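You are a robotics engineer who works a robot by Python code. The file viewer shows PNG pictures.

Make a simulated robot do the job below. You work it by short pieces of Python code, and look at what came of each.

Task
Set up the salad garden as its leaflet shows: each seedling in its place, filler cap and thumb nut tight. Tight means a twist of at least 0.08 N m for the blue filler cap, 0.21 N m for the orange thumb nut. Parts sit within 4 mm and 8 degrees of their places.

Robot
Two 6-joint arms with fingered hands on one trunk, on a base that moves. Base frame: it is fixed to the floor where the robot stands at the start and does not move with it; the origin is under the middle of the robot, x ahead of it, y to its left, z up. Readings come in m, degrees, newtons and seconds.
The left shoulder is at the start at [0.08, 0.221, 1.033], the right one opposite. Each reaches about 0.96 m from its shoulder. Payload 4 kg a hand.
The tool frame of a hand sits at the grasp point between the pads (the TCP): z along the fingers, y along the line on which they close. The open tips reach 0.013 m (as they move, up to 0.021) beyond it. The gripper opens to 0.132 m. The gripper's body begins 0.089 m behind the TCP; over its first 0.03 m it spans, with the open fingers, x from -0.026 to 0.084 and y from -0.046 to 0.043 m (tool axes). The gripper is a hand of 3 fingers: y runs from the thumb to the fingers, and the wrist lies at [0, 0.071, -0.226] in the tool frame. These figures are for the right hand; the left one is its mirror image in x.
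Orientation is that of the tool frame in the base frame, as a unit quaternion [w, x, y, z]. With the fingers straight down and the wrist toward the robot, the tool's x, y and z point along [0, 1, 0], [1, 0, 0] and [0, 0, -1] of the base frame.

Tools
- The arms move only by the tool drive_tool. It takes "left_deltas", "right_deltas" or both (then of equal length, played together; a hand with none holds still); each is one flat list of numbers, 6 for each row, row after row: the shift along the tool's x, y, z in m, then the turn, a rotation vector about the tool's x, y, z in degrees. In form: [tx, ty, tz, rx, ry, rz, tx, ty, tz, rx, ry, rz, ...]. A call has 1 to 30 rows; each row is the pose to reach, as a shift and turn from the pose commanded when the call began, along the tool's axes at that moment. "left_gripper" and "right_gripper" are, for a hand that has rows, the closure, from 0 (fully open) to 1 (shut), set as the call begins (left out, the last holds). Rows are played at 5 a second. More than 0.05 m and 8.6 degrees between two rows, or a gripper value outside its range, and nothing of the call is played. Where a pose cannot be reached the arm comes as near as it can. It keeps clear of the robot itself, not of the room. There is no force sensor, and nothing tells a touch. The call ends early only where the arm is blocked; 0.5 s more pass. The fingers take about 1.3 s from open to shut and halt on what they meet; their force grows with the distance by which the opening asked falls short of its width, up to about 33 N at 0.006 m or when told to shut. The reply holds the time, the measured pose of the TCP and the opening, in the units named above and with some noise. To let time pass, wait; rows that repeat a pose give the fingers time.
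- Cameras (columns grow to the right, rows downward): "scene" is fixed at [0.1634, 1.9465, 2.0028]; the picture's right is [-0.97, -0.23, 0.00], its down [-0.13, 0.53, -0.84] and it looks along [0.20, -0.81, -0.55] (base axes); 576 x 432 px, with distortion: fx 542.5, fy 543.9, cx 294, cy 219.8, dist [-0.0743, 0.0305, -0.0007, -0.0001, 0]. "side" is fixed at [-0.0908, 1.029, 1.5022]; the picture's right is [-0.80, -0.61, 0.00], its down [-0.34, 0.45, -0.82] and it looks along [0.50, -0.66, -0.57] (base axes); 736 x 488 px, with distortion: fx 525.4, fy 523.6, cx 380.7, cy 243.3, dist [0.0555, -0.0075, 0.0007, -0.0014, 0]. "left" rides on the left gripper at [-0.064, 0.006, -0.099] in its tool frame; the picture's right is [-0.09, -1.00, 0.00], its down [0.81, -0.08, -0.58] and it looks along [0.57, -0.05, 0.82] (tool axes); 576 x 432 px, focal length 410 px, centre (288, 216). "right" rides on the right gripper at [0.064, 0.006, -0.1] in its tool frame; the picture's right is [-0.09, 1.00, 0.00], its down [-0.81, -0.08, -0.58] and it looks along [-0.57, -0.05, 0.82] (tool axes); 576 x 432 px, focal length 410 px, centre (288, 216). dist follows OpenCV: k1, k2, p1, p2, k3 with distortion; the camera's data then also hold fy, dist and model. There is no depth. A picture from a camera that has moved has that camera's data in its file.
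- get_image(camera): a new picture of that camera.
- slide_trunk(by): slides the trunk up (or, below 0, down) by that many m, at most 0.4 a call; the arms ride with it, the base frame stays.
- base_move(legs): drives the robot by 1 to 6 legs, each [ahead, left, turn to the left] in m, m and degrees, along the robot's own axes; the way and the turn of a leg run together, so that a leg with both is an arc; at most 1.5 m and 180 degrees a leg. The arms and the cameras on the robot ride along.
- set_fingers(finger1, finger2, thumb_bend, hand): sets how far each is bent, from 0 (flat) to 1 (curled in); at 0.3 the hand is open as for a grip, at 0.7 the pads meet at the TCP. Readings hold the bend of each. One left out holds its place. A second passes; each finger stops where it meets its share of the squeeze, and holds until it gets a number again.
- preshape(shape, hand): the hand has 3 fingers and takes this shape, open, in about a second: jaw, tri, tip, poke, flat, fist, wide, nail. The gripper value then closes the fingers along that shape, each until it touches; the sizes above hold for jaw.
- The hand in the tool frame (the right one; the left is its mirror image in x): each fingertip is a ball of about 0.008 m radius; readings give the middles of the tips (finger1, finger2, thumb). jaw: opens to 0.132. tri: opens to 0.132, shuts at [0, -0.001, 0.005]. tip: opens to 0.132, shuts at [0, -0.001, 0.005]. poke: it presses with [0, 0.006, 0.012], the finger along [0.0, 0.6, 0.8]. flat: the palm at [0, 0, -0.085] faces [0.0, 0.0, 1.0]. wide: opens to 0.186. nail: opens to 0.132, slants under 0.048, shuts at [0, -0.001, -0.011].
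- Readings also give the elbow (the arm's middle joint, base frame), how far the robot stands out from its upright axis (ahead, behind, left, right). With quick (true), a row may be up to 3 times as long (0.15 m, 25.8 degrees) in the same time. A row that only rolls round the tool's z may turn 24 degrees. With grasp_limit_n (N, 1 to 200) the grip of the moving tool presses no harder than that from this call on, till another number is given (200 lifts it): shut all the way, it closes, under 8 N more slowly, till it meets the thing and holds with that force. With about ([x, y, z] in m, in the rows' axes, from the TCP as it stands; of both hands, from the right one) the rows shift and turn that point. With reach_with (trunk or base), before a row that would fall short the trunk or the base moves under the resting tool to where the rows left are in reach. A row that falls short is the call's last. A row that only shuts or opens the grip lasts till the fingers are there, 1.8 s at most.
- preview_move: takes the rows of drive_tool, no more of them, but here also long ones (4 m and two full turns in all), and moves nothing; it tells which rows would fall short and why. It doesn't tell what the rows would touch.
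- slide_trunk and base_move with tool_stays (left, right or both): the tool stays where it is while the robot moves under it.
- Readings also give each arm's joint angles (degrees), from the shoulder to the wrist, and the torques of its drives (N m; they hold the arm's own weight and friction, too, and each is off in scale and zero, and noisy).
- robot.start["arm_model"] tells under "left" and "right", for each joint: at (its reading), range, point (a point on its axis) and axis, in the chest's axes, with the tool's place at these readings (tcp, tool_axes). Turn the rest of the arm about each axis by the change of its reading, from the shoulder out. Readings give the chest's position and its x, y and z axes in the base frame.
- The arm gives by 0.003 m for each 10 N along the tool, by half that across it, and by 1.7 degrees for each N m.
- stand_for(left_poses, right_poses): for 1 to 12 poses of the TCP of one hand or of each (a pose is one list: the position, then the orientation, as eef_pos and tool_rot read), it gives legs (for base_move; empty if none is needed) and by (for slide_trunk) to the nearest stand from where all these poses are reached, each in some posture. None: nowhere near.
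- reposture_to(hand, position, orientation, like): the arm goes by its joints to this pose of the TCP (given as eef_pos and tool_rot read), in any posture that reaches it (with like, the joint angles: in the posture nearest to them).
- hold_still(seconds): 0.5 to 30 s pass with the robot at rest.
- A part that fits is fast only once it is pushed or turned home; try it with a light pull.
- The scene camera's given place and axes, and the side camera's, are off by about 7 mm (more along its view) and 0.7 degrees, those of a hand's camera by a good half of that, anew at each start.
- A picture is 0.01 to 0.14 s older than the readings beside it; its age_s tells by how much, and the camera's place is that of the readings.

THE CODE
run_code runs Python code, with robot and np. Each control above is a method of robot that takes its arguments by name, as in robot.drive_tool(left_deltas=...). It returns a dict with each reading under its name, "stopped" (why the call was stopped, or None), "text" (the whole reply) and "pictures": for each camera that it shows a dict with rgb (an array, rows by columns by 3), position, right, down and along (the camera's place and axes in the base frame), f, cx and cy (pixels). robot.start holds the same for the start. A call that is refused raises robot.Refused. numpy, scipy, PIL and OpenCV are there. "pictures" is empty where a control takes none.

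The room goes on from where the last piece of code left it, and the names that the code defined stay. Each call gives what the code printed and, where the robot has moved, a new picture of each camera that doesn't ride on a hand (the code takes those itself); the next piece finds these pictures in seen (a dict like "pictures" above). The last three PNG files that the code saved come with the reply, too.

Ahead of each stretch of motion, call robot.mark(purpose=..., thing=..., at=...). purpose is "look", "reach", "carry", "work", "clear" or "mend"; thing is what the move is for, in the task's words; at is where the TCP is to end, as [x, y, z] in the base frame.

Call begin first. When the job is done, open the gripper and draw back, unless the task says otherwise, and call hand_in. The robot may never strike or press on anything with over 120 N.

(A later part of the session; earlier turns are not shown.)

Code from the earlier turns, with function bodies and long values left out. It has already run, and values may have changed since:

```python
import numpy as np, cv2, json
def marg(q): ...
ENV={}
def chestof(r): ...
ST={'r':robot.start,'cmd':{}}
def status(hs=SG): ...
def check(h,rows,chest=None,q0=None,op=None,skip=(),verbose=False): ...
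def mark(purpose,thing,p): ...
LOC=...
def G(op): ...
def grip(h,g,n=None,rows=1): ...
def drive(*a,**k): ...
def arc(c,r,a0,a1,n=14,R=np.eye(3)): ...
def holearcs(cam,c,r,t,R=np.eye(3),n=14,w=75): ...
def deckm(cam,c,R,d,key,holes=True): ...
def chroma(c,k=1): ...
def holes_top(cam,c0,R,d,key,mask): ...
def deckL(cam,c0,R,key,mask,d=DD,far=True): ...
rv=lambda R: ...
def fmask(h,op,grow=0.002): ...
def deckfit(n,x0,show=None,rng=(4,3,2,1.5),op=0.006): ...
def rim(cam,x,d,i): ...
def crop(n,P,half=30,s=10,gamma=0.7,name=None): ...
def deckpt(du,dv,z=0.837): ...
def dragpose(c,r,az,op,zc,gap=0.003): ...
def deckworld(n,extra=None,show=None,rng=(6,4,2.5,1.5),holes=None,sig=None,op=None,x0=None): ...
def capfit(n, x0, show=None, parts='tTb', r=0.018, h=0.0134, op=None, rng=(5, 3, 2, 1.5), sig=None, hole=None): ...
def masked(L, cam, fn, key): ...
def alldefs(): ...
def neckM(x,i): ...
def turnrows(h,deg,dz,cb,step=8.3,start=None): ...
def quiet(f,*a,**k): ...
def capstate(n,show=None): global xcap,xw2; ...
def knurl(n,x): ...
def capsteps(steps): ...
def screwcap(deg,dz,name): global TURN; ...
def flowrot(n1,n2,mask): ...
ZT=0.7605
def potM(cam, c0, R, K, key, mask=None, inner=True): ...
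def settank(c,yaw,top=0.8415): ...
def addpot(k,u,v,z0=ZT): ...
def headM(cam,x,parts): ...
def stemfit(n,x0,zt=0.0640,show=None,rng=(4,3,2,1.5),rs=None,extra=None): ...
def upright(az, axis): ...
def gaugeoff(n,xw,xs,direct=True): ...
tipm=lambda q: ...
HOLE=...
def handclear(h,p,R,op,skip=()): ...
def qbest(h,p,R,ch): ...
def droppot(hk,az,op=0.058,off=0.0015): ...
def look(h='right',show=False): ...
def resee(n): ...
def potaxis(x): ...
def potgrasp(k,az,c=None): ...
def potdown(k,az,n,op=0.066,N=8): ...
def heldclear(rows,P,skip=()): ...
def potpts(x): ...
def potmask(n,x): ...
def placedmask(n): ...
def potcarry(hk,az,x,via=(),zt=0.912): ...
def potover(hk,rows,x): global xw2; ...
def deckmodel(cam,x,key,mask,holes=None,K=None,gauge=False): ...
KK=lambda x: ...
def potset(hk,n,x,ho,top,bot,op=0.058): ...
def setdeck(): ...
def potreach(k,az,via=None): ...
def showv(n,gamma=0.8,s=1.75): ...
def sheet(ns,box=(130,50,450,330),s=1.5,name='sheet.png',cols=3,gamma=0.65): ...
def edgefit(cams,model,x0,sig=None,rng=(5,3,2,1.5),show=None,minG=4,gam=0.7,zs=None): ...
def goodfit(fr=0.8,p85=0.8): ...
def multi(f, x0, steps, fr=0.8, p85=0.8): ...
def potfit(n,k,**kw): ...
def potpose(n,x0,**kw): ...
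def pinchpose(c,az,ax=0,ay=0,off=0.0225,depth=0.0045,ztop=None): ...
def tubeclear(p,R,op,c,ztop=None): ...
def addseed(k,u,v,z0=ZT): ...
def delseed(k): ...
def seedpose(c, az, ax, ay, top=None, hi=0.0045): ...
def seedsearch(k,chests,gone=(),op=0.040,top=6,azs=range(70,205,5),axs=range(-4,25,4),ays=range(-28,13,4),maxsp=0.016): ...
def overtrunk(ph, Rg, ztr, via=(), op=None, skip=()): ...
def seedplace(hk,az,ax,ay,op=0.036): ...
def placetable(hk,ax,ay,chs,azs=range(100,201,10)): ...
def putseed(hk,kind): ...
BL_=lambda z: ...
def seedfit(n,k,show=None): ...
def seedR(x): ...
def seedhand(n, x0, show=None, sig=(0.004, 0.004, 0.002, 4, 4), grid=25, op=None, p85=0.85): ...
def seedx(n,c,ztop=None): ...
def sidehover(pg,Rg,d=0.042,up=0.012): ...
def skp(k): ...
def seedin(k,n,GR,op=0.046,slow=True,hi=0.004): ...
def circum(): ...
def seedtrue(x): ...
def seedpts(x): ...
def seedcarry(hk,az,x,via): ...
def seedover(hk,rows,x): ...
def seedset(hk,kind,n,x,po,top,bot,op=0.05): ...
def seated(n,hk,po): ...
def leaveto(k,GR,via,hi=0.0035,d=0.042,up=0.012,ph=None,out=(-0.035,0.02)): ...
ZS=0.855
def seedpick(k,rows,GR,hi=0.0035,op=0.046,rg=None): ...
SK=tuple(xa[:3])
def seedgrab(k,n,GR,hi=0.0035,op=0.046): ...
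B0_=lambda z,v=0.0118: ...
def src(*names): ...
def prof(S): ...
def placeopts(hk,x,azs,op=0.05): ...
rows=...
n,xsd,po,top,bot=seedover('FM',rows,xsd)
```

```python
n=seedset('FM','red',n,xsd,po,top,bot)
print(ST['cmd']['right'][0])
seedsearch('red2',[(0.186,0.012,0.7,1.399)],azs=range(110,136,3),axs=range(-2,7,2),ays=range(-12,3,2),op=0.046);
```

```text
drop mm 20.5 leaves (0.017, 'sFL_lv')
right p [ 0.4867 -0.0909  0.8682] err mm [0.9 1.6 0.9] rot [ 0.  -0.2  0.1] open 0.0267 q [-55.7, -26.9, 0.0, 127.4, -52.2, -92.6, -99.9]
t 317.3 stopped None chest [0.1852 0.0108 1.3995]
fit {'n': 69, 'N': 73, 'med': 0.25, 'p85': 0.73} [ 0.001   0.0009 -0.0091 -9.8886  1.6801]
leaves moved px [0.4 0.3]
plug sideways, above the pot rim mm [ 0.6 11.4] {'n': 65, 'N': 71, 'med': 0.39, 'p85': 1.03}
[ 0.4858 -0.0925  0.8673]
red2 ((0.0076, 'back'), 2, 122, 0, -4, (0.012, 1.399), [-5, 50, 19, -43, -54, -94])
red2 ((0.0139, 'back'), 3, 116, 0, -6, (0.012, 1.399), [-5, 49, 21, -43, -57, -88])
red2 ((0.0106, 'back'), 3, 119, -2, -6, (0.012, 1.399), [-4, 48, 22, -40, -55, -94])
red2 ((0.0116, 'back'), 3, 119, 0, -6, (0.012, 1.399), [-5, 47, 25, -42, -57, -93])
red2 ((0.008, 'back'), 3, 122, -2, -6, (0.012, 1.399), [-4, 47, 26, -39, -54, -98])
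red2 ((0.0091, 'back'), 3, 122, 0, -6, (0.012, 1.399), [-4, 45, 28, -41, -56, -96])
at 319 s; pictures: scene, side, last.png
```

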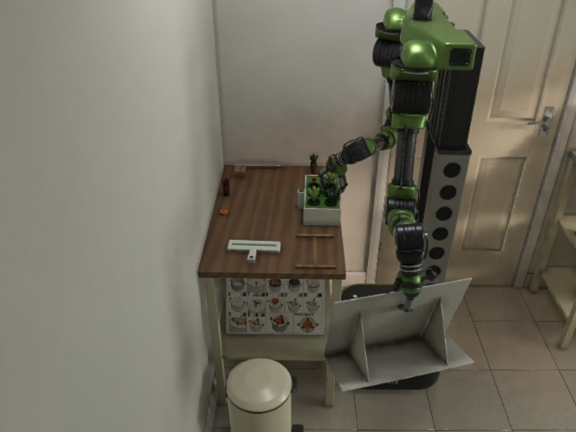

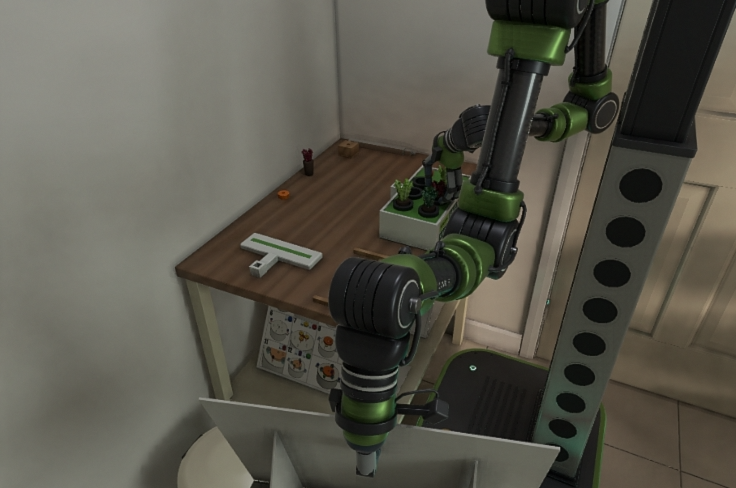

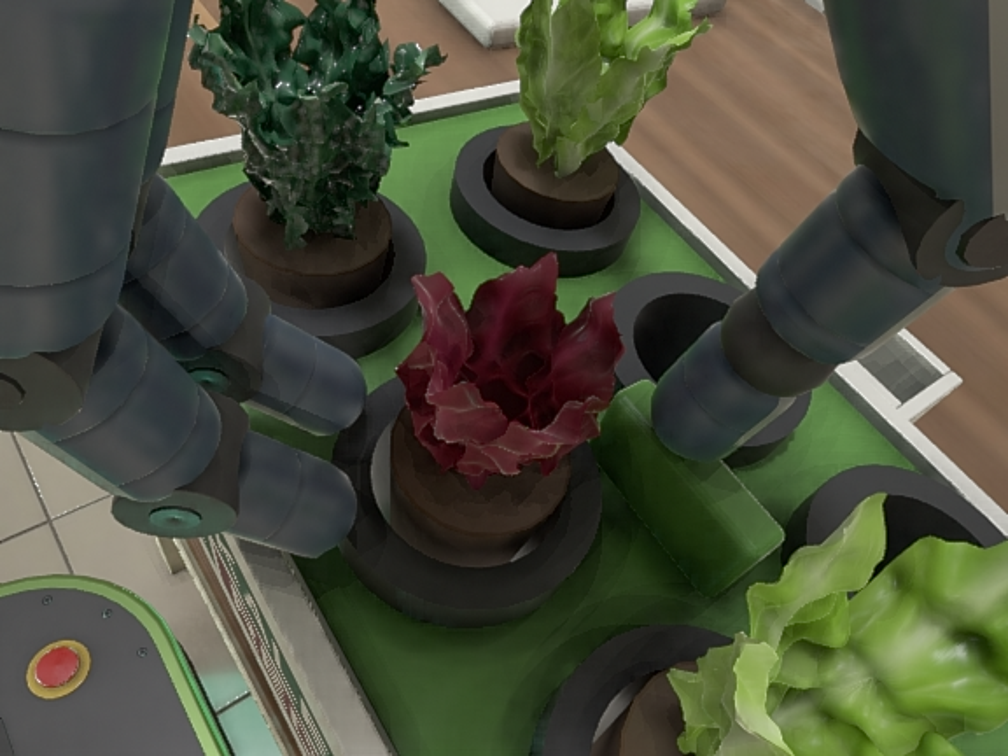

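```python
GR=(121,0,-6)
rows=leaveto('red2',GR,[(0.488,-0.094,0.925,0.0),(0.62,-0.12,0.935,0.3),(0.86,-0.185,0.87,0.95)],hi=0.004,out=(0.0,0.02))
for p,R in rows:print(p.round(3))
pg,Rg,sp=seedpose(LOC['red2'],*GR,hi=0.004);print(pg,Rg[:,0])
```

```text
right rows 13 clear (0.005, 'sFM_lv', 'finger', 0) joint margin 11.6 max step 12.3 end q [  -3.   34.    0.   51.  -36.  -64. -105.]
[]
[ 0.486 -0.093  0.889]
[ 0.497 -0.096  0.925]
[ 0.539 -0.104  0.929]
[ 0.582 -0.112  0.932]
[ 0.624 -0.121  0.933]
[ 0.665 -0.132  0.923]
[ 0.706 -0.143  0.912]
[ 0.747 -0.154  0.901]
[ 0.788 -0.166  0.889]
[ 0.829 -0.177  0.878]
[ 0.865 -0.19   0.862]
[ 0.889 -0.212  0.833]
[ 0.9   -0.223  0.817]
[ 0.9361 -0.2016  0.8054] [-0.8525 -0.5122 -0.1045]
at 319 s; pictures: scene, side
```

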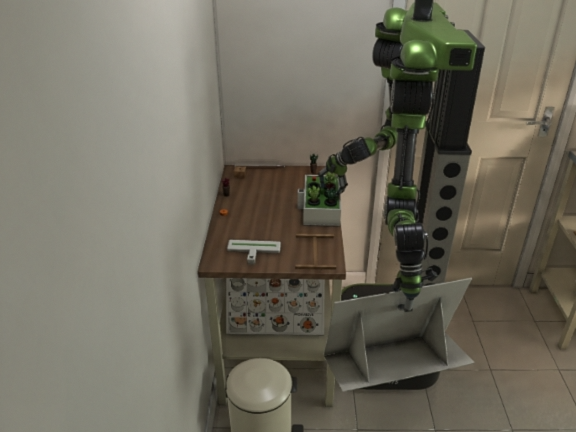

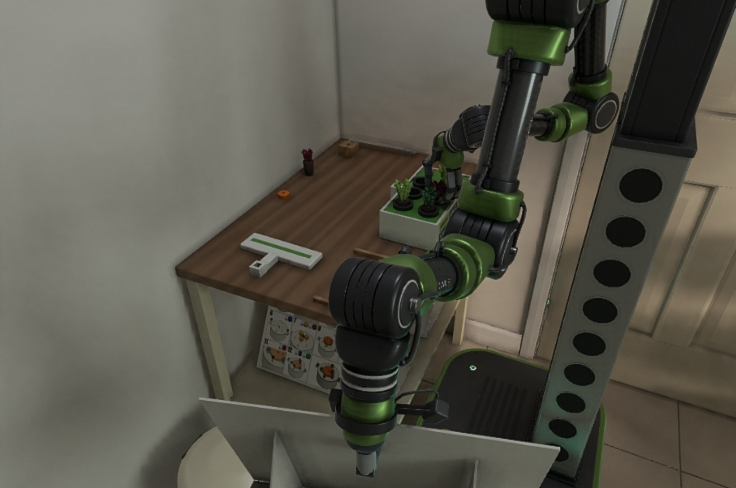

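```python
rows=leaveto('red2',GR,[(0.488,-0.094,0.925,0.0),(0.62,-0.125,0.93,0.3),(0.83,-0.205,0.86,0.95)],hi=0.004,out=(0.0,0.02))
drive(right=rows);status(['right']);n=look(show=True);c=seedfit(n,'red2')
```

```text
right rows 13 clear (0.005, 'sFM_lv', 'finger', 0) joint margin 11.6 max step 14.4 end q [  -3.   34.    0.   51.  -36.  -64. -105.]
[]
right p [ 0.901  -0.2227  0.8181] err mm [0.9 0.5 0.7] rot [0.  0.2 0.1] open 0.0506 q [-2.8, 33.6, 0.0, 51.7, -35.9, -64.4, -105.8]
t 322.8 stopped None chest [0.1878 0.0121 1.3993]
fit {'n': 82, 'N': 84, 'med': 0.25, 'p85': 0.73} [ 0.9369 -0.2015]
at 323 s; pictures: scene, side, last.png
```

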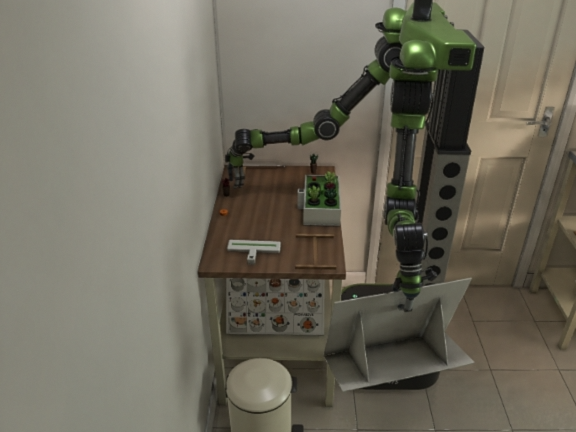

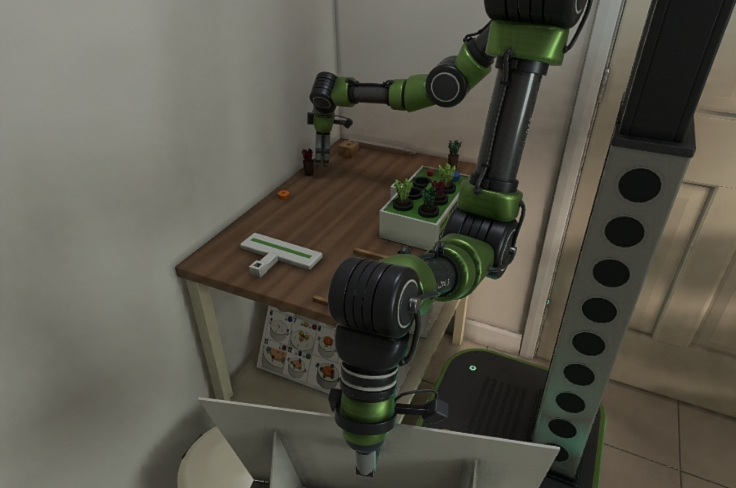

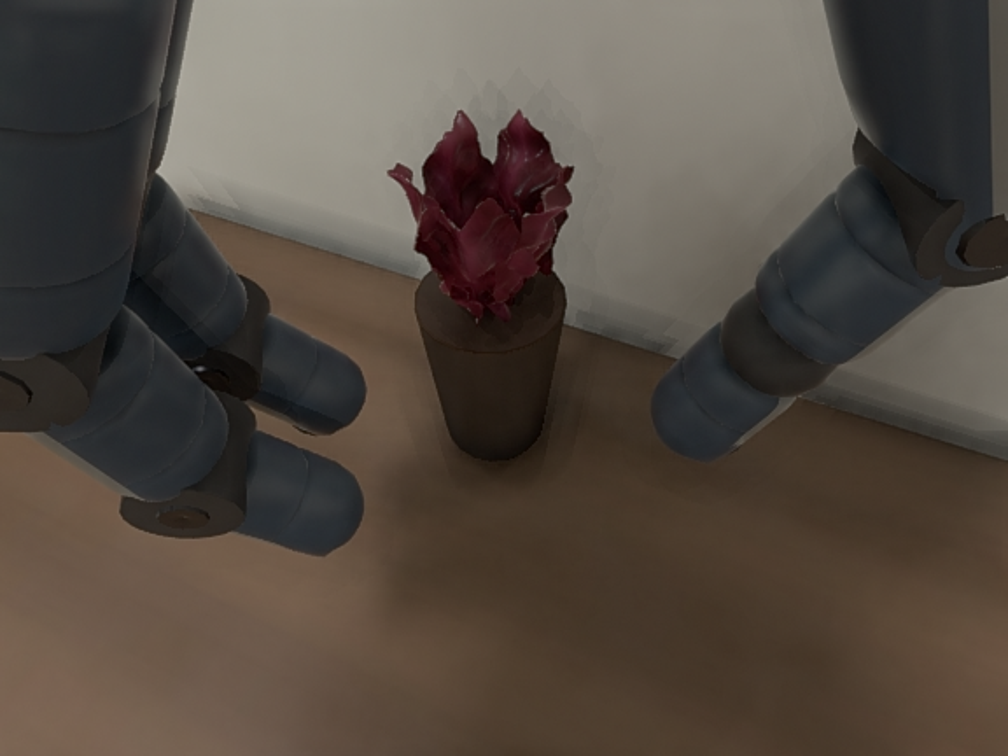

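```python
xsd=seedgrab('red2',n,GR,hi=0.004,op=0.046)
placeopts('BR',xsd,range(105,161,5))
```

```text
right rows 4 clear (0.006, 'red2', 'finger', 2) joint margin 21.4 max step 10.4 end q [ -5.  48.   0.  23. -42. -54. -94.]
right p [ 0.9377 -0.2024  0.806 ] err mm [0.7 0.2 0.6] rot [0.  0.1 0.1] open 0.0458 q [-4.5, 47.2, 0.0, 25.0, -41.2, -55.0, -94.8]
t 324.8 stopped None chest [0.1882 0.0122 1.3993]
fit {'n': 104, 'N': 108, 'med': 0.21, 'p85': 0.5} [ 0.0003  0.0016  0.0001  0.1141 -5.7928]
off mm [0.8 0.6 0.3]
opening 0.025 tips [[0.0121, 0.0216, 0.0054], [-0.0117, 0.0199, 0.0051], [-0.0007, -0.0217, 0.0038]]
fit {'n': 76, 'N': 81, 'med': 0.19, 'p85': 0.4} [ 0.0009  0.0013 -0.0021  1.0145 -5.6913]
(array([ 0.0009,  0.0013, -0.0021]), array([0.0054, 0.0005, 0.0428]), array([ 0.0992, -0.0177,  0.9949]))
105 drop 9.5 leaves [(0.0204, 'sFM_lv'), (0.0185, 'sFM_lv')] (11, array([ -23.,  -17.,    0.,  123.,  -41., -104.,  -90.])) 0
110 drop 15.0 leaves [(0.0214, 'sFM_lv'), (0.0188, 'sFM_lv')] (14, array([ -23.,  -17.,    0.,  124.,  -40., -101.,  -94.])) 4
115 drop 17.5 leaves [(0.0187, 'sFR_lv'), (0.0186, 'sFM_lv')] (17, array([-23., -18.,   0., 125., -39., -98., -98.])) 7
120 drop 18.5 leaves [(0.0151, 'sFR_lv'), (0.0164, 'sFR_lv')] (20, array([ -22.,  -19.,    0.,  126.,  -38.,  -95., -103.])) 10
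125 drop 18.5 leaves [(0.0112, 'sFR_lv'), (0.012, 'sFR_lv')] (20, array([ -22.,  -20.,    0.,  127.,  -37.,  -91., -107.])) 10
130 drop 17.5 leaves [(0.0071, 'sFR_lv'), (0.0077, 'sFR_lv')] (20, array([ -21.,  -21.,    0.,  127.,  -35.,  -87., -111.])) 10
135 drop 15.5 leaves [(0.0026, 'sFR_lv'), (0.0034, 'sFR_lv')] (19, array([ -20.,  -22.,    0.,  128.,  -33.,  -84., -115.])) 9
140 drop 9.5 leaves [(-0.0027, 'sFR_lv'), (-0.0032, 'sFR_lv')] (20, array([ -19.,  -22.,    0.,  127.,  -31.,  -80., -120.])) 9
145 drop 9.5 leaves [(-0.006, 'sFR_lv'), (-0.0068, 'sFR_lv')] (19, array([ -18.,  -23.,    0.,  128.,  -28.,  -77., -125.])) 8
150 drop 13.0 leaves [(-0.0066, 'sFR_lv'), (-0.0074, 'sFR_lv')] (19, array([ -16.,  -23.,    0.,  128.,  -25.,  -74., -131.])) 8
155 drop 15.0 leaves [(-0.0057, 'sFR_lv'), (-0.0098, 'sFR_lv')] (18, array([ -15.,  -24.,    0.,  129.,  -22.,  -72., -137.])) 7
160 drop 16.0 leaves [(-0.0064, 'sFR_lv'), (-0.0112, 'sFR_lv')] (18, array([ -14.,  -24.,    0.,  129.,  -18.,  -70., -143.])) 7
at 326 s; pictures: scene, side, last.png
```

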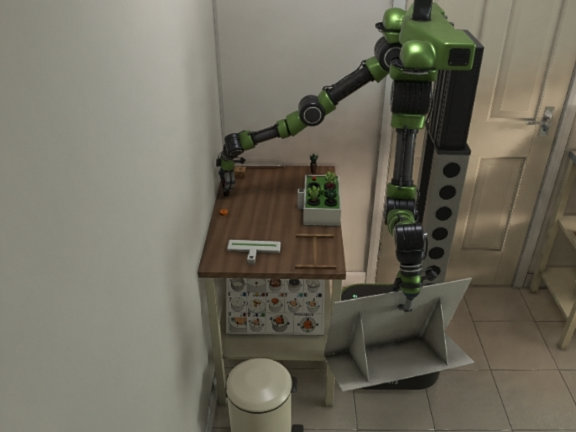

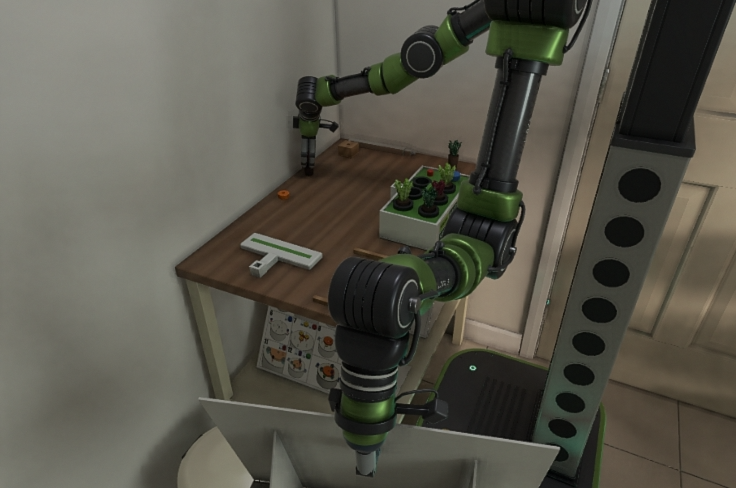

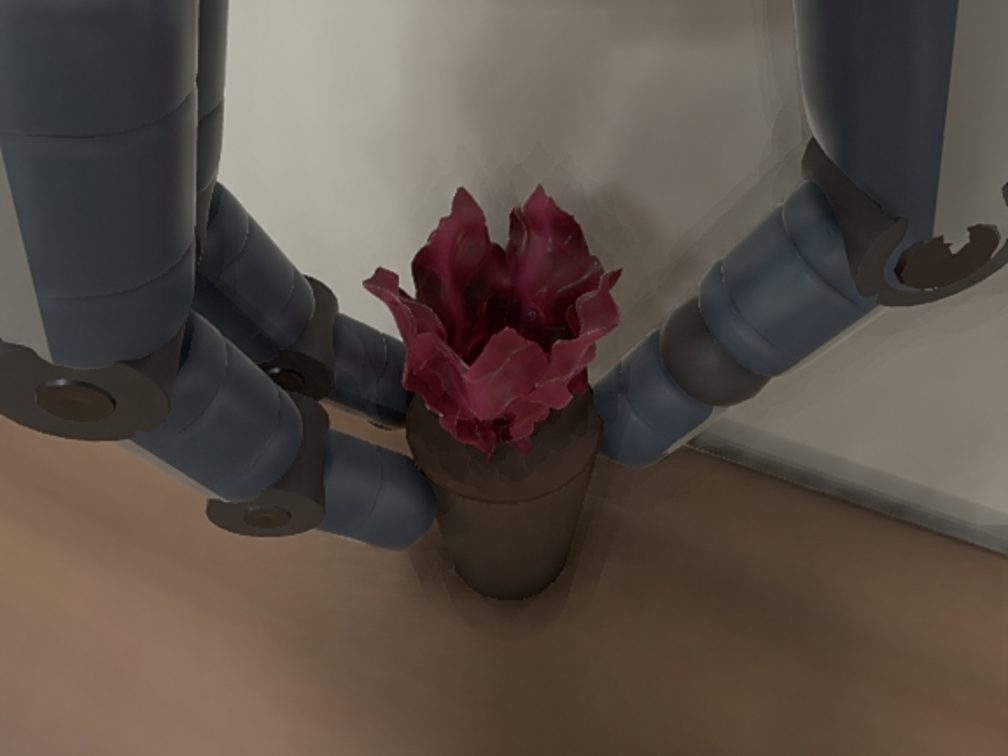

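```python
rows=seedcarry('BR',117,xsd,[(0.925,-0.202,0.825,0.0),(0.86,-0.195,0.865,0.1),(0.66,-0.165,0.922,0.8),(0.57,-0.158,0.922,1.0)])
for p,R in rows[-5:]:print(p.round(3))
mark('carry','red seedling',rows[-1][0]-[0,0,0.03])
n,xsd,po,top,bot=seedover('BR',rows,xsd)
```

```text
right rows 11 clear (0.019, 'sFR_lv', 'finger', 10) joint margin 12.8 max step 19.7 end q [ -23.  -17.    0.  130.  -39. -100. -103.]
held clear (0.009, 'pBR')
[]
[ 0.69  -0.169  0.914]
[ 0.648 -0.164  0.922]
[ 0.606 -0.161  0.922]
[ 0.567 -0.158  0.914]
[ 0.553 -0.157  0.899]
fit {'n': 78, 'N': 80, 'med': 0.18, 'p85': 0.33} [ 0.0008  0.0014 -0.0022  1.4908 -4.7091]
fit {'n': 79, 'N': 80, 'med': 0.19, 'p85': 0.54} [ 0.5515 -0.1568  0.848 ]
pot-nominal [ 0.2 -0.2  1. ]
top-pot [ 0.4 -2.4 51.8] bottom-pot [ 1.2 -2.2  6.7]
at 330 s; pictures: scene, side, last.png
```

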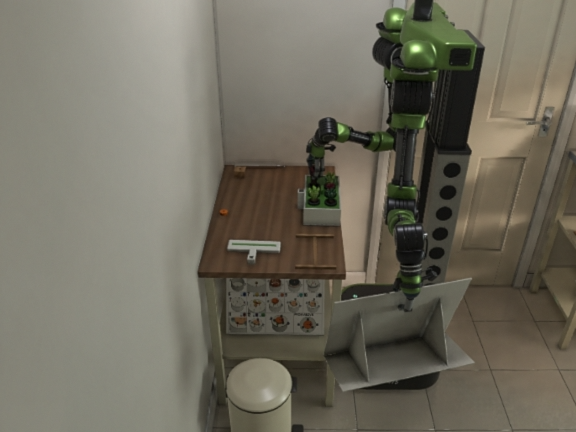

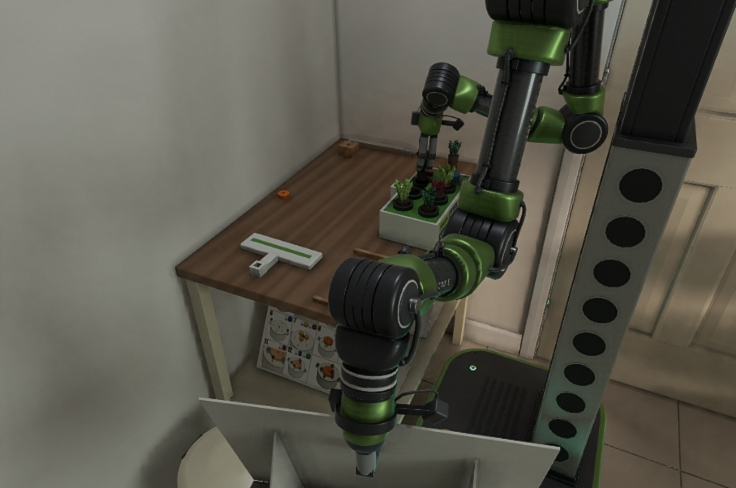

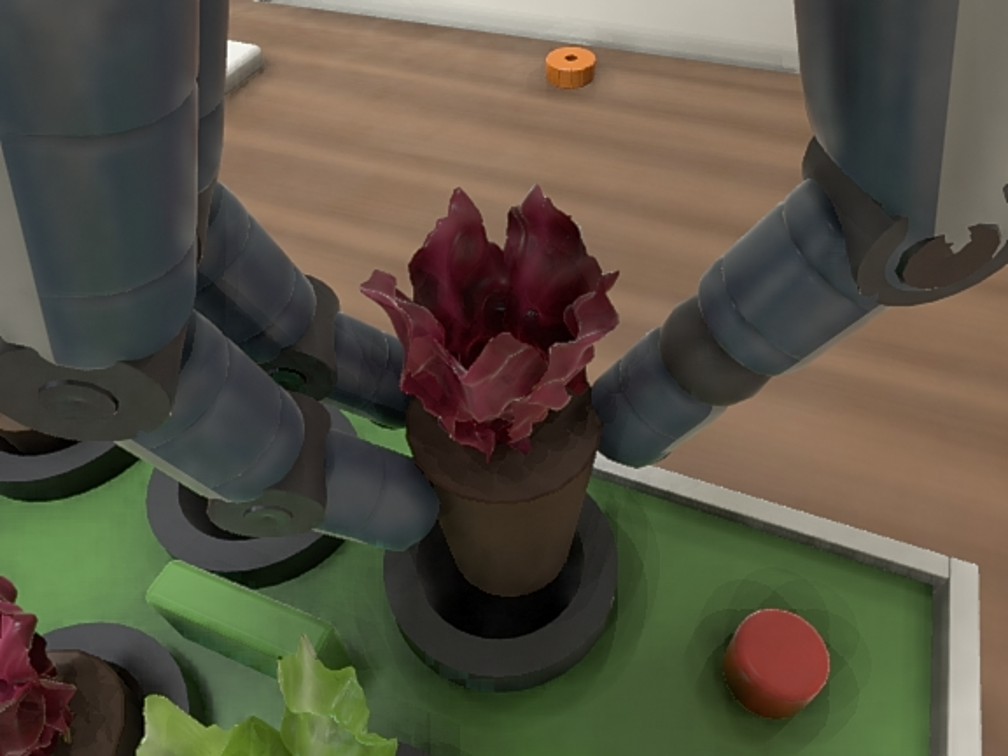

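```python
n=seedset('BR','red',n,xsd,po,top,bot)
print(ST['cmd']['right'][0])
seedsearch('kale2',[(0.186,0.012,0.7,1.399)],azs=range(110,141,3),axs=range(-4,9,2),ays=range(-6,9,2),op=0.046,top=8);
```

```text
drop mm 18.0 leaves (0.0184, 'sFR_lv')
right p [ 0.5517 -0.1561  0.8729] err mm [-0.9  1.5  2.2] rot [0.2 0.1 0.1] open 0.025 q [-22.8, -18.3, 0.0, 125.8, -38.6, -96.9, -100.1]
t 331.0 stopped None chest [0.1858 0.0115 1.3994]
fit {'n': 71, 'N': 80, 'med': 0.31, 'p85': 1.05} [ 0.0005  0.0014 -0.0028  1.565  -5.1075]
leaves moved px [0.  0.5]
plug sideways, above the pot rim mm [1.1 5.7] {'n': 67, 'N': 84, 'med': 0.56, 'p85': 1.09}
[ 0.5526 -0.1576  0.8707]
kale2 ((0.0063, 'rwall'), 1, 125, 0, 2, (0.012, 1.399), [34, -13, 110, -17, -61, -156])
kale2 ((0.006, 'rwall'), 1, 128, 0, 2, (0.012, 1.399), [35, -13, 110, -15, -60, -160])
kale2 ((0.0073, 'rwall'), 2, 125, 0, 4, (0.012, 1.399), [33, -13, 110, -20, -62, -155])
kale2 ((0.0084, 'rwall'), 2, 128, 0, 4, (0.012, 1.399), [33, -13, 110, -18, -61, -159])
kale2 ((0.0058, 'rwall'), 2, 125, -2, 4, (0.012, 1.399), [33, -11, 109, -19, -64, -156])
kale2 ((0.0058, 'rwall'), 2, 131, 0, 4, (0.012, 1.399), [34, -13, 110, -15, -60, -162])
kale2 ((0.0057, 'rwall'), 2, 122, 0, 4, (0.012, 1.399), [32, -12, 109, -22, -63, -151])
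kale2 ((0.0066, 'rwall'), 3, 122, 0, 6, (0.012, 1.399), [31, -12, 109, -24, -64, -150])
at 332 s; pictures: scene, side, last.png
```

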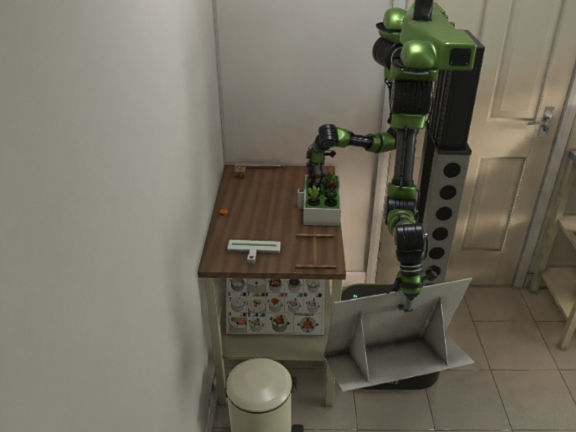

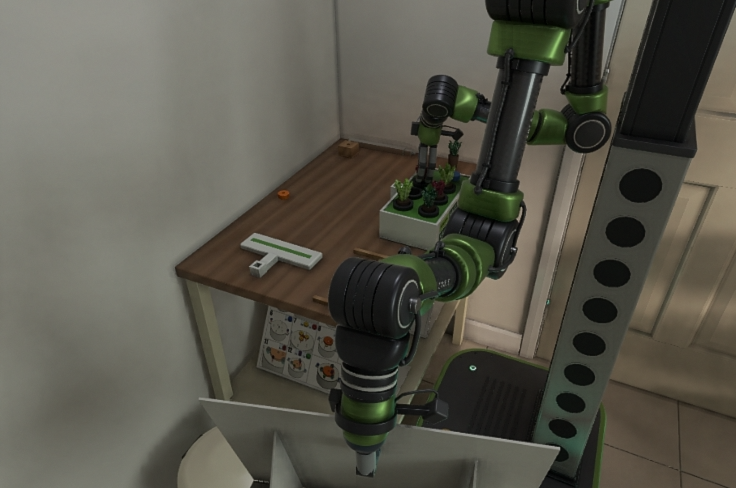

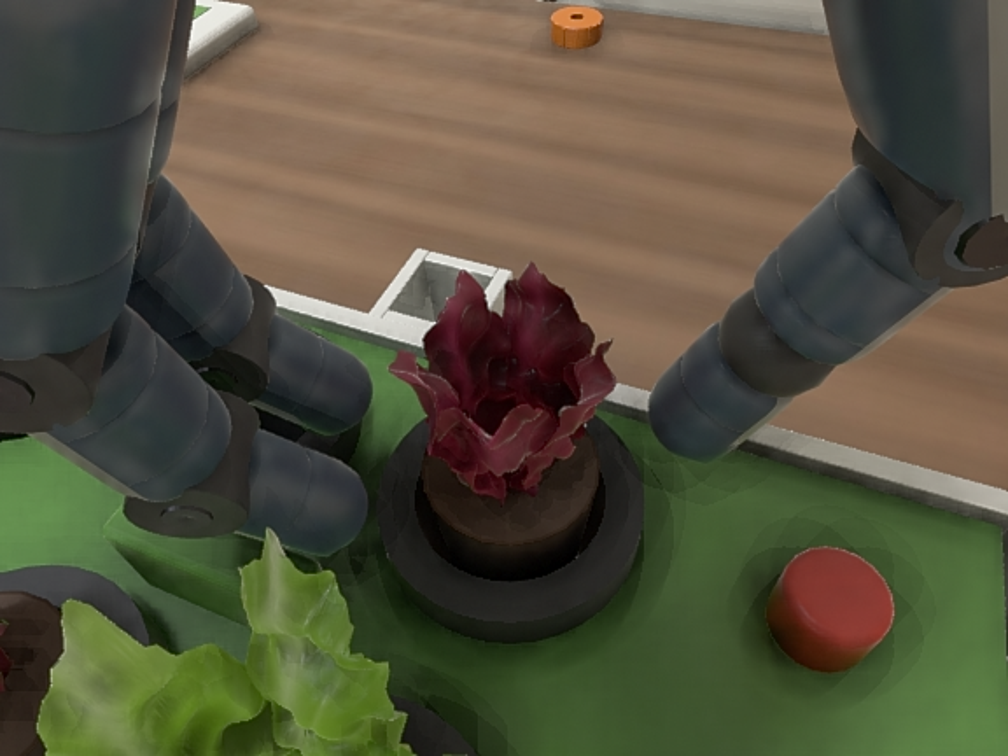

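```python
GR=(128,0,4)
pg,Rg,sp=seedpose(LOC['kale2'],*GR,hi=0.004);print(pg)
ph=pg+[-0.010,0.002,0.068]
rows=leaveto('kale2',GR,[(0.555,-0.162,0.92,0.0),(0.555,-0.30,0.925,0.6),(0.545,-0.405,0.90,1.0)],hi=0.004,ph=ph,out=(0.0,0.02))
for p,R in rows:print(p.round(3),handclear('right',p,R,0.05))
for op in(0.046,0.05,0.054):print(op,[handclear('right',pg+[0,0,z],Rg,op) for z in(0,0.02,0.035,0.05,0.06)])
```

```text
[ 0.5519 -0.4331  0.8057]
right rows 9 clear (0.006, 'sBR_lv', 'finger', 0) joint margin 10.0 max step 9.5 end q [  33.  -13.    0.  121.  -16.  -72. -162.]
[]
[ 0.553 -0.158  0.891] (0.0064, 'sBR_lv')
[ 0.555 -0.175  0.92 ] (0.0115, 'sBR_lv')
[ 0.555 -0.216  0.922] (0.0155, 'sBR_lv')
[ 0.555 -0.258  0.923] (0.0463, 'sBR_lv')
[ 0.555 -0.3    0.924] (0.0705, 'tankR')
[ 0.551 -0.34   0.915] (0.0632, 'kale2_lv')
[ 0.547 -0.38   0.906] (0.0373, 'kale2_lv')
[ 0.544 -0.416  0.888] (0.019, 'kale2_lv')
[ 0.542 -0.431  0.874] (0.0062, 'kale2_lv')
0.046 [(0.0078, 'kale2'), (0.0031, 'kale2_lv'), (0.0031, 'kale2_lv'), (0.0031, 'kale2_lv'), (0.0037, 'kale2_lv')]
0.05 [(0.0084, 'rwall'), (0.005, 'kale2_lv'), (0.005, 'kale2_lv'), (0.005, 'kale2_lv'), (0.0055, 'kale2_lv')]
0.054 [(0.0084, 'rwall'), (0.0068, 'kale2_lv'), (0.0068, 'kale2_lv'), (0.0068, 'kale2_lv'), (0.0073, 'kale2_lv')]
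at 332 s; pictures: scene, side
```

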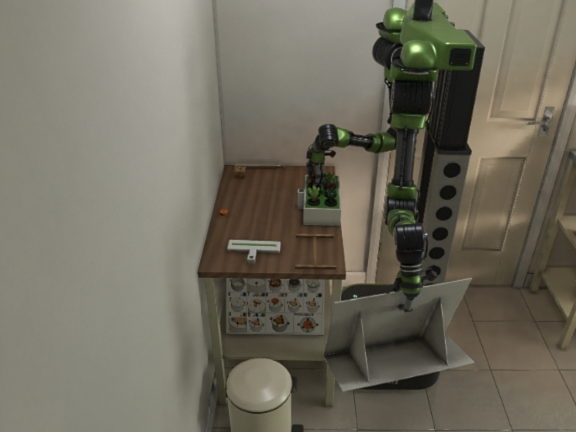

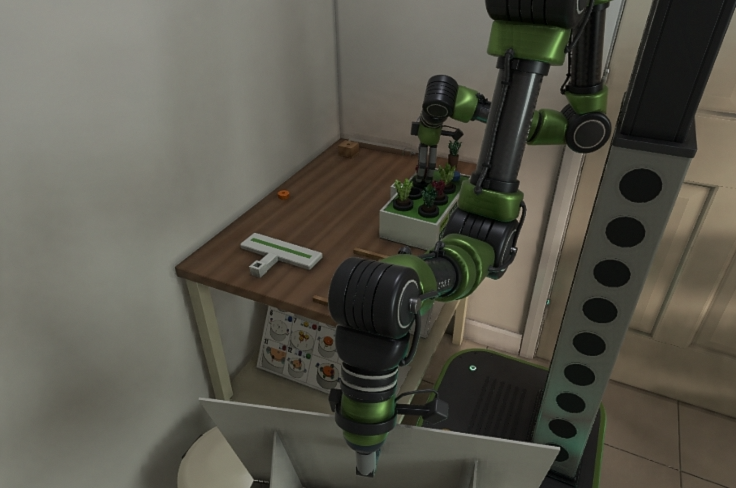

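```python
drive(right=rows,rg=G(0.054));status(['right']);n=look(show=True);c=seedfit(n,'kale2')
```

```text
right p [ 0.5409 -0.4298  0.8736] err mm [-1.   1.2 -0.1] rot [-0.1 -0.3 -0.1] open 0.0535 q [33.3, -13.1, 0.0, 121.8, -15.8, -71.4, -162.2]
t 334.7 stopped None chest [0.1859 0.0112 1.3994]
fit {'n': 81, 'N': 84, 'med': 0.23, 'p85': 0.73} [ 0.5532 -0.4322]
at 335 s; pictures: scene, side, last.png
```

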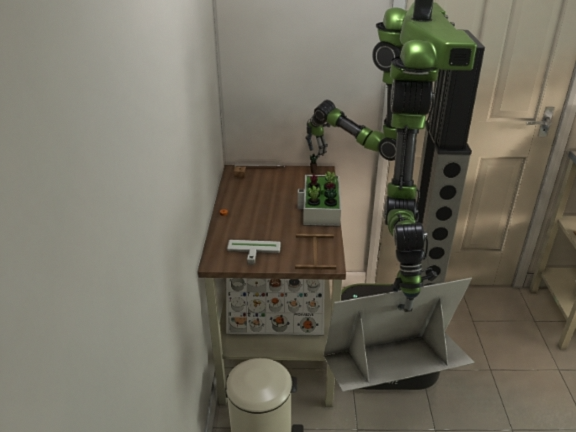

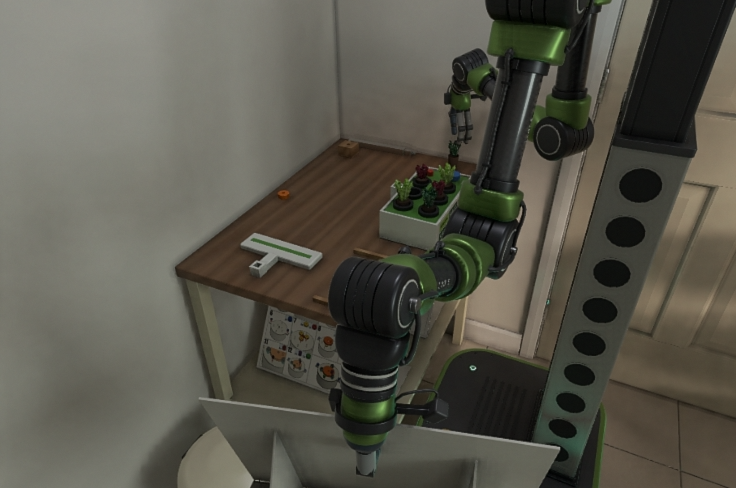

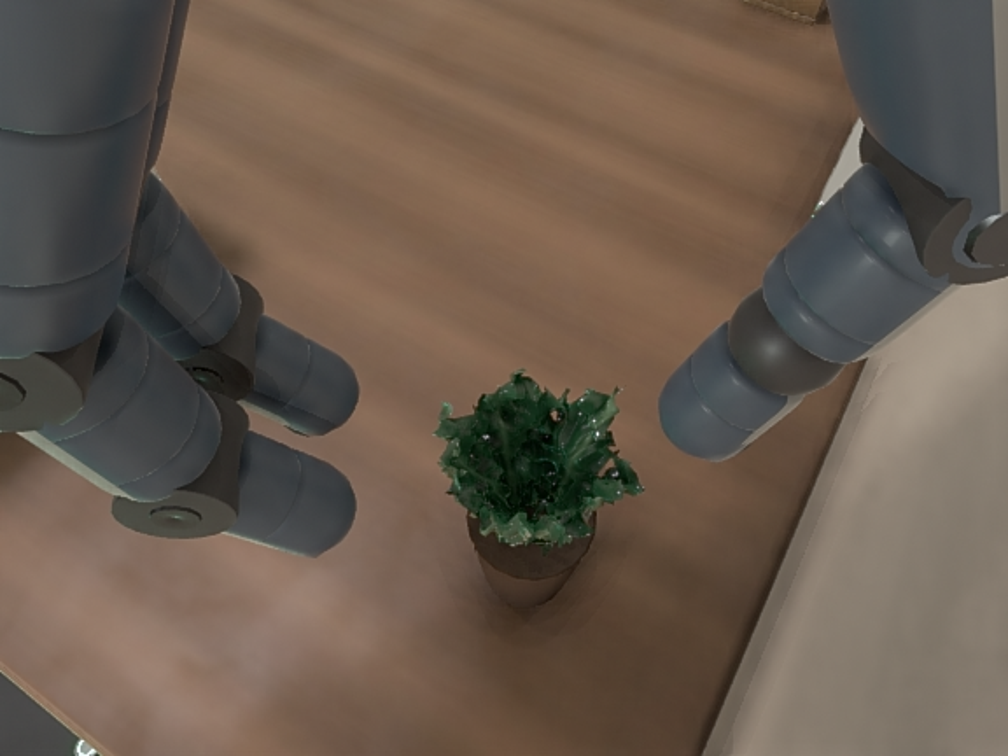

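```python
LOC['kale2']=tuple(c);addseed('kale2',*c)
resee(n);pg,Rg,sp=seedpose(c,*GR,hi=0.004);p0=ST['cmd']['right'][0]
rows=prof([(0.3,0.05),(0.7,0.17),(1,0.38),(1,0.62),(1,0.84),(1,0.96),(1,1)])
check('right',rows,op=0.054)
drive(right=rows);status(['right'])
n=look(show=True);x=seedhand(n,seedx(n,c),sig=(0.004,0.004,0.001,0.5,0.5));want=Rg.T@(np.r_[c,ZT+SK[2]]-pg);print('off mm',((x[:3]-want)*1000).round(1))
assert np.abs(x[:3]-want).max()<0.003
r=grip('right',1.0,5);n=look(show=True);delseed('kale2');xsd=seedhand(n,x);print(seedtrue(xsd))
placeopts('BM',xsd,range(125,191,5))
```

```text
right rows 7 clear (0.005, 'kale2_lv', 'finger', 1) joint margin 10.5 max step 2.6 end q [  32.  -12.    0.  109.  -18.  -61. -157.]
right p [ 0.5516 -0.4314  0.8068] err mm [-2.5  1.4  1.1] rot [ 0.  -0.1 -0. ] open 0.0535 q [32.3, -12.9, 0.0, 110.2, -18.0, -61.0, -157.6]
t 336.5 stopped None chest [0.1859 0.0111 1.3994]
fit {'n': 102, 'N': 108, 'med': 0.23, 'p85': 0.42} [ 0.0001 -0.0002  0.0001 -0.0683  3.9504]
off mm [-0.2 -1.2  0.1]
opening 0.0263 tips [[0.0118, 0.0217, 0.0055], [-0.0118, 0.0212, 0.005], [0.0003, -0.0215, 0.004]]
fit {'n': 83, 'N': 88, 'med': 0.22, 'p85': 0.44} [ 0.0004  0.002  -0.0005  2.63    4.1429]
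(array([ 0.0007,  0.002 , -0.001 ]), array([-0.0026, -0.    ,  0.0438]), array([-0.0722, -0.0458,  0.9963]))
125 drop 9.0 leaves [(-0.0057, 'sBL_lv'), (-0.0057, 'sBL_lv')] (9, array([ -33.,   -9.,    0.,  116.,  -39., -106., -105.])) -2
130 drop 9.0 leaves [(-0.003, 'sBL_lv'), (-0.0023, 'sBL_lv')] (12, array([ -33.,   -9.,    0.,  117.,  -39., -103., -109.])) 1
135 drop 9.0 leaves [(0.0003, 'sBL_lv'), (0.0011, 'sBL_lv')] (15, array([ -33.,  -10.,    0.,  118.,  -38., -100., -112.])) 4
140 drop 9.0 leaves [(0.004, 'sBL_lv'), (0.005, 'sBL_lv')] (18, array([ -33.,  -11.,    0.,  118.,  -37.,  -97., -116.])) 6
145 drop 12.0 leaves [(0.0064, 'sFM_lv'), (0.0034, 'sFM_lv')] (20, array([ -33.,  -12.,    0.,  120.,  -36.,  -95., -120.])) 9
150 drop 14.0 leaves [(0.0043, 'sFM_lv'), (0.0005, 'sFM_lv')] (23, array([ -33.,  -13.,    0.,  121.,  -35.,  -92., -124.])) 12
155 drop 15.0 leaves [(0.0027, 'sFM_lv'), (-0.0021, 'sFM_lv')] (25, array([ -33.,  -13.,    0.,  122.,  -33.,  -89., -128.])) 14
160 drop 15.5 leaves [(0.0017, 'sFM_lv'), (-0.0038, 'sFM_lv')] (25, array([ -32.,  -14.,    0.,  122.,  -31.,  -87., -133.])) 15
165 drop 15.5 leaves [(0.0014, 'sFM_lv'), (-0.0048, 'sFM_lv')] (24, array([ -32.,  -15.,    0.,  123.,  -29.,  -84., -137.])) 14
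170 drop 15.5 leaves [(0.0018, 'sFM_lv'), (-0.0047, 'sFM_lv')] (24, array([ -31.,  -16.,    0.,  123.,  -27.,  -81., -142.])) 14
175 drop 15.5 leaves [(0.0028, 'sFM_lv'), (-0.0036, 'sFM_lv')] (23, array([ -31.,  -16.,    0.,  124.,  -24.,  -79., -147.])) 13
180 drop 15.5 leaves [(0.0045, 'sFM_lv'), (-0.0016, 'sFM_lv')] (20, array([ -30.,  -17.,    0.,  125.,  -22.,  -77., -152.])) 13
185 drop 15.5 leaves [(0.0031, 'sFM_lv'), (-0.0031, 'sFM_lv')] (15, array([ -29.,  -18.,    0.,  125.,  -19.,  -74., -157.])) 11
190 drop 15.5 leaves [(0.0014, 'sFM_lv'), (-0.0051, 'sFM_lv')] (9, array([ -28.,  -18.,    0.,  125.,  -15.,  -73., -163.])) 6
at 338 s; pictures: scene, side, last.png
```

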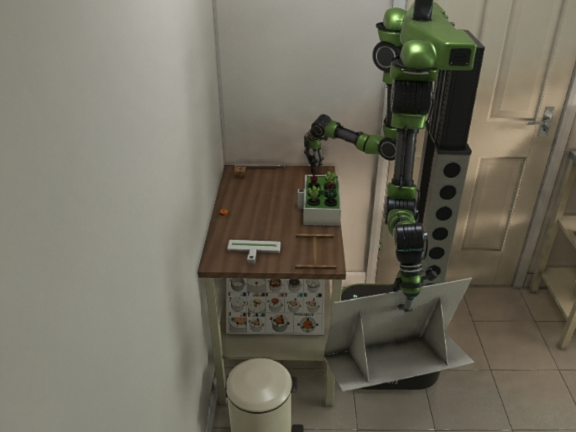

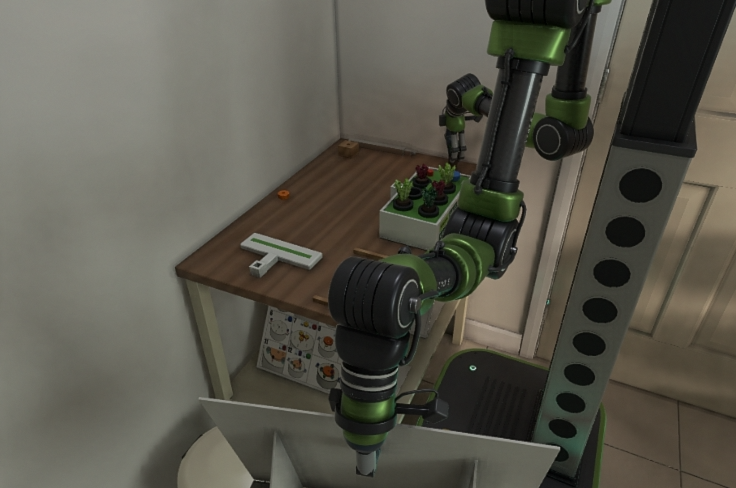

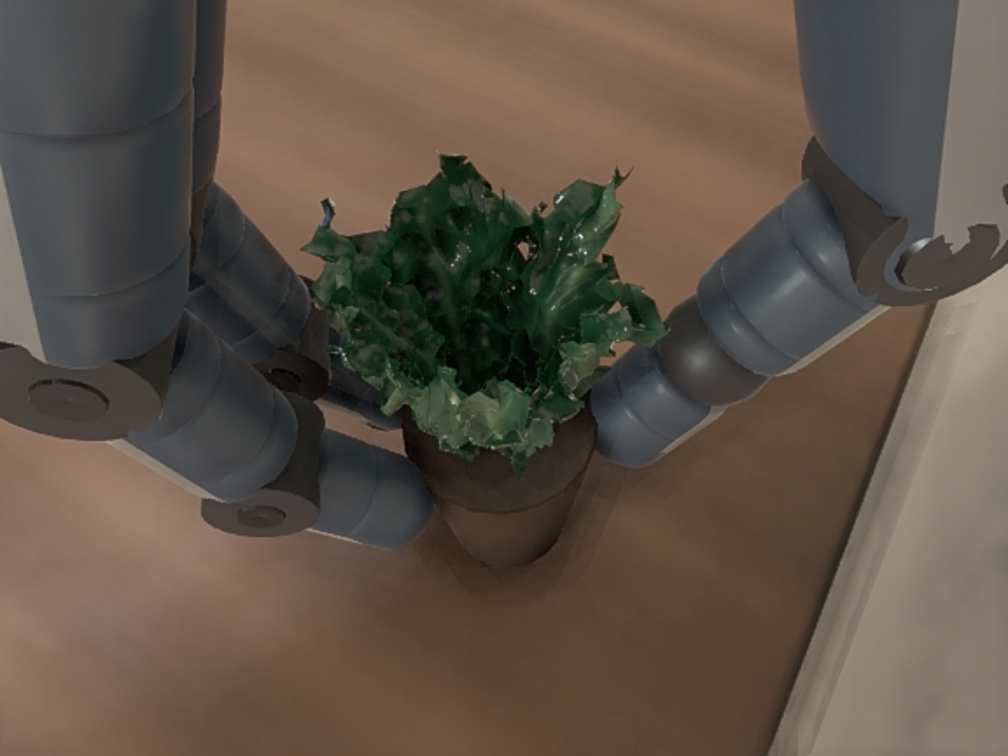

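```python
rows=seedcarry('BM',142,xsd,[(0.556,-0.425,0.83,0.0),(0.58,-0.34,0.90,0.3),(0.607,-0.20,0.932,0.8),(0.595,-0.125,0.932,1.0),(0.555,-0.094,0.925,1.0)])
for p,R in rows:print(p.round(3),handclear('right',p,R,0.027))
```

```text
right rows 11 clear (0.01, 'sBL_lv', 'finger', 10) joint margin 11.7 max step 7.9 end q [ -33.  -10.    0.  124.  -37. -101. -121.]
held clear (0.009, 'pBM')
[]
[ 0.556 -0.424  0.825] (0.017, 'rwall')
[ 0.565 -0.395  0.855] (0.045, 'rwall')
[ 0.574 -0.362  0.882] (0.0761, 'rwall')
[ 0.583 -0.326  0.903] (0.0657, 'tankR')
[ 0.591 -0.284  0.913] (0.0583, 'tankB')
[ 0.599 -0.242  0.922] (0.0463, 'sBR_lv')
[ 0.605 -0.2    0.931] (0.0355, 'sBR_lv')
[ 0.6   -0.157  0.932] (0.0257, 'sBR_lv')
[ 0.586 -0.119  0.93 ] (0.0318, 'sBR_lv')
[ 0.558 -0.096  0.918] (0.0202, 'sBL_lv')
[ 0.554 -0.092  0.9  ] (0.0105, 'sBL_lv')
at 338 s; pictures: scene, side
```

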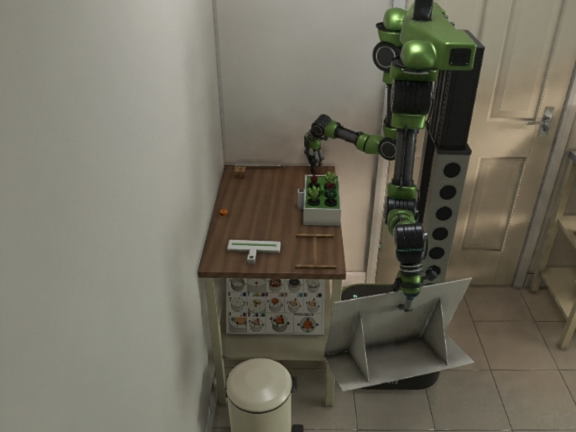

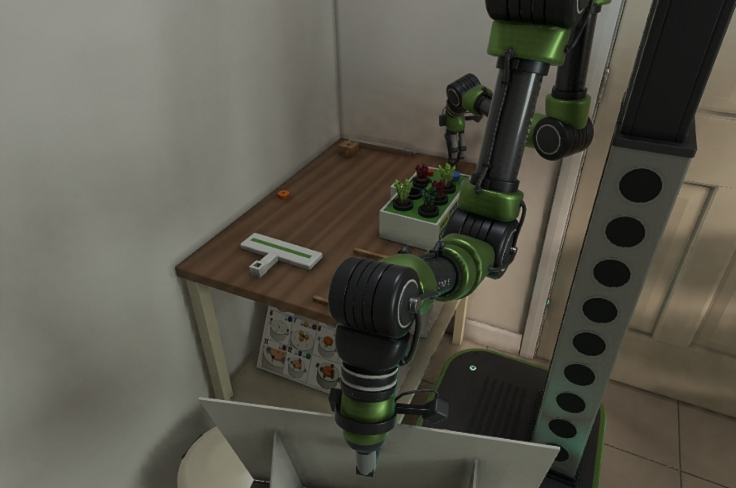

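```python
mark('carry','kale seedling',rows[-1][0]-[0,0,0.035])
n,xsd,po,top,bot=seedover('BM',rows,xsd)
```

```text
fit {'n': 84, 'N': 85, 'med': 0.2, 'p85': 0.42} [ 0.0018  0.0023 -0.005   2.4006  2.6868]
fit {'n': 73, 'N': 82, 'med': 0.23, 'p85': 0.57} [ 0.5525 -0.0914  0.8484]
pot-nominal [0.3 0.1 1.4]
top-pot [-1.4  1.2 57.8] bottom-pot [-2.3  0.4 12.2]
at 341 s; pictures: scene, side, last.png
```

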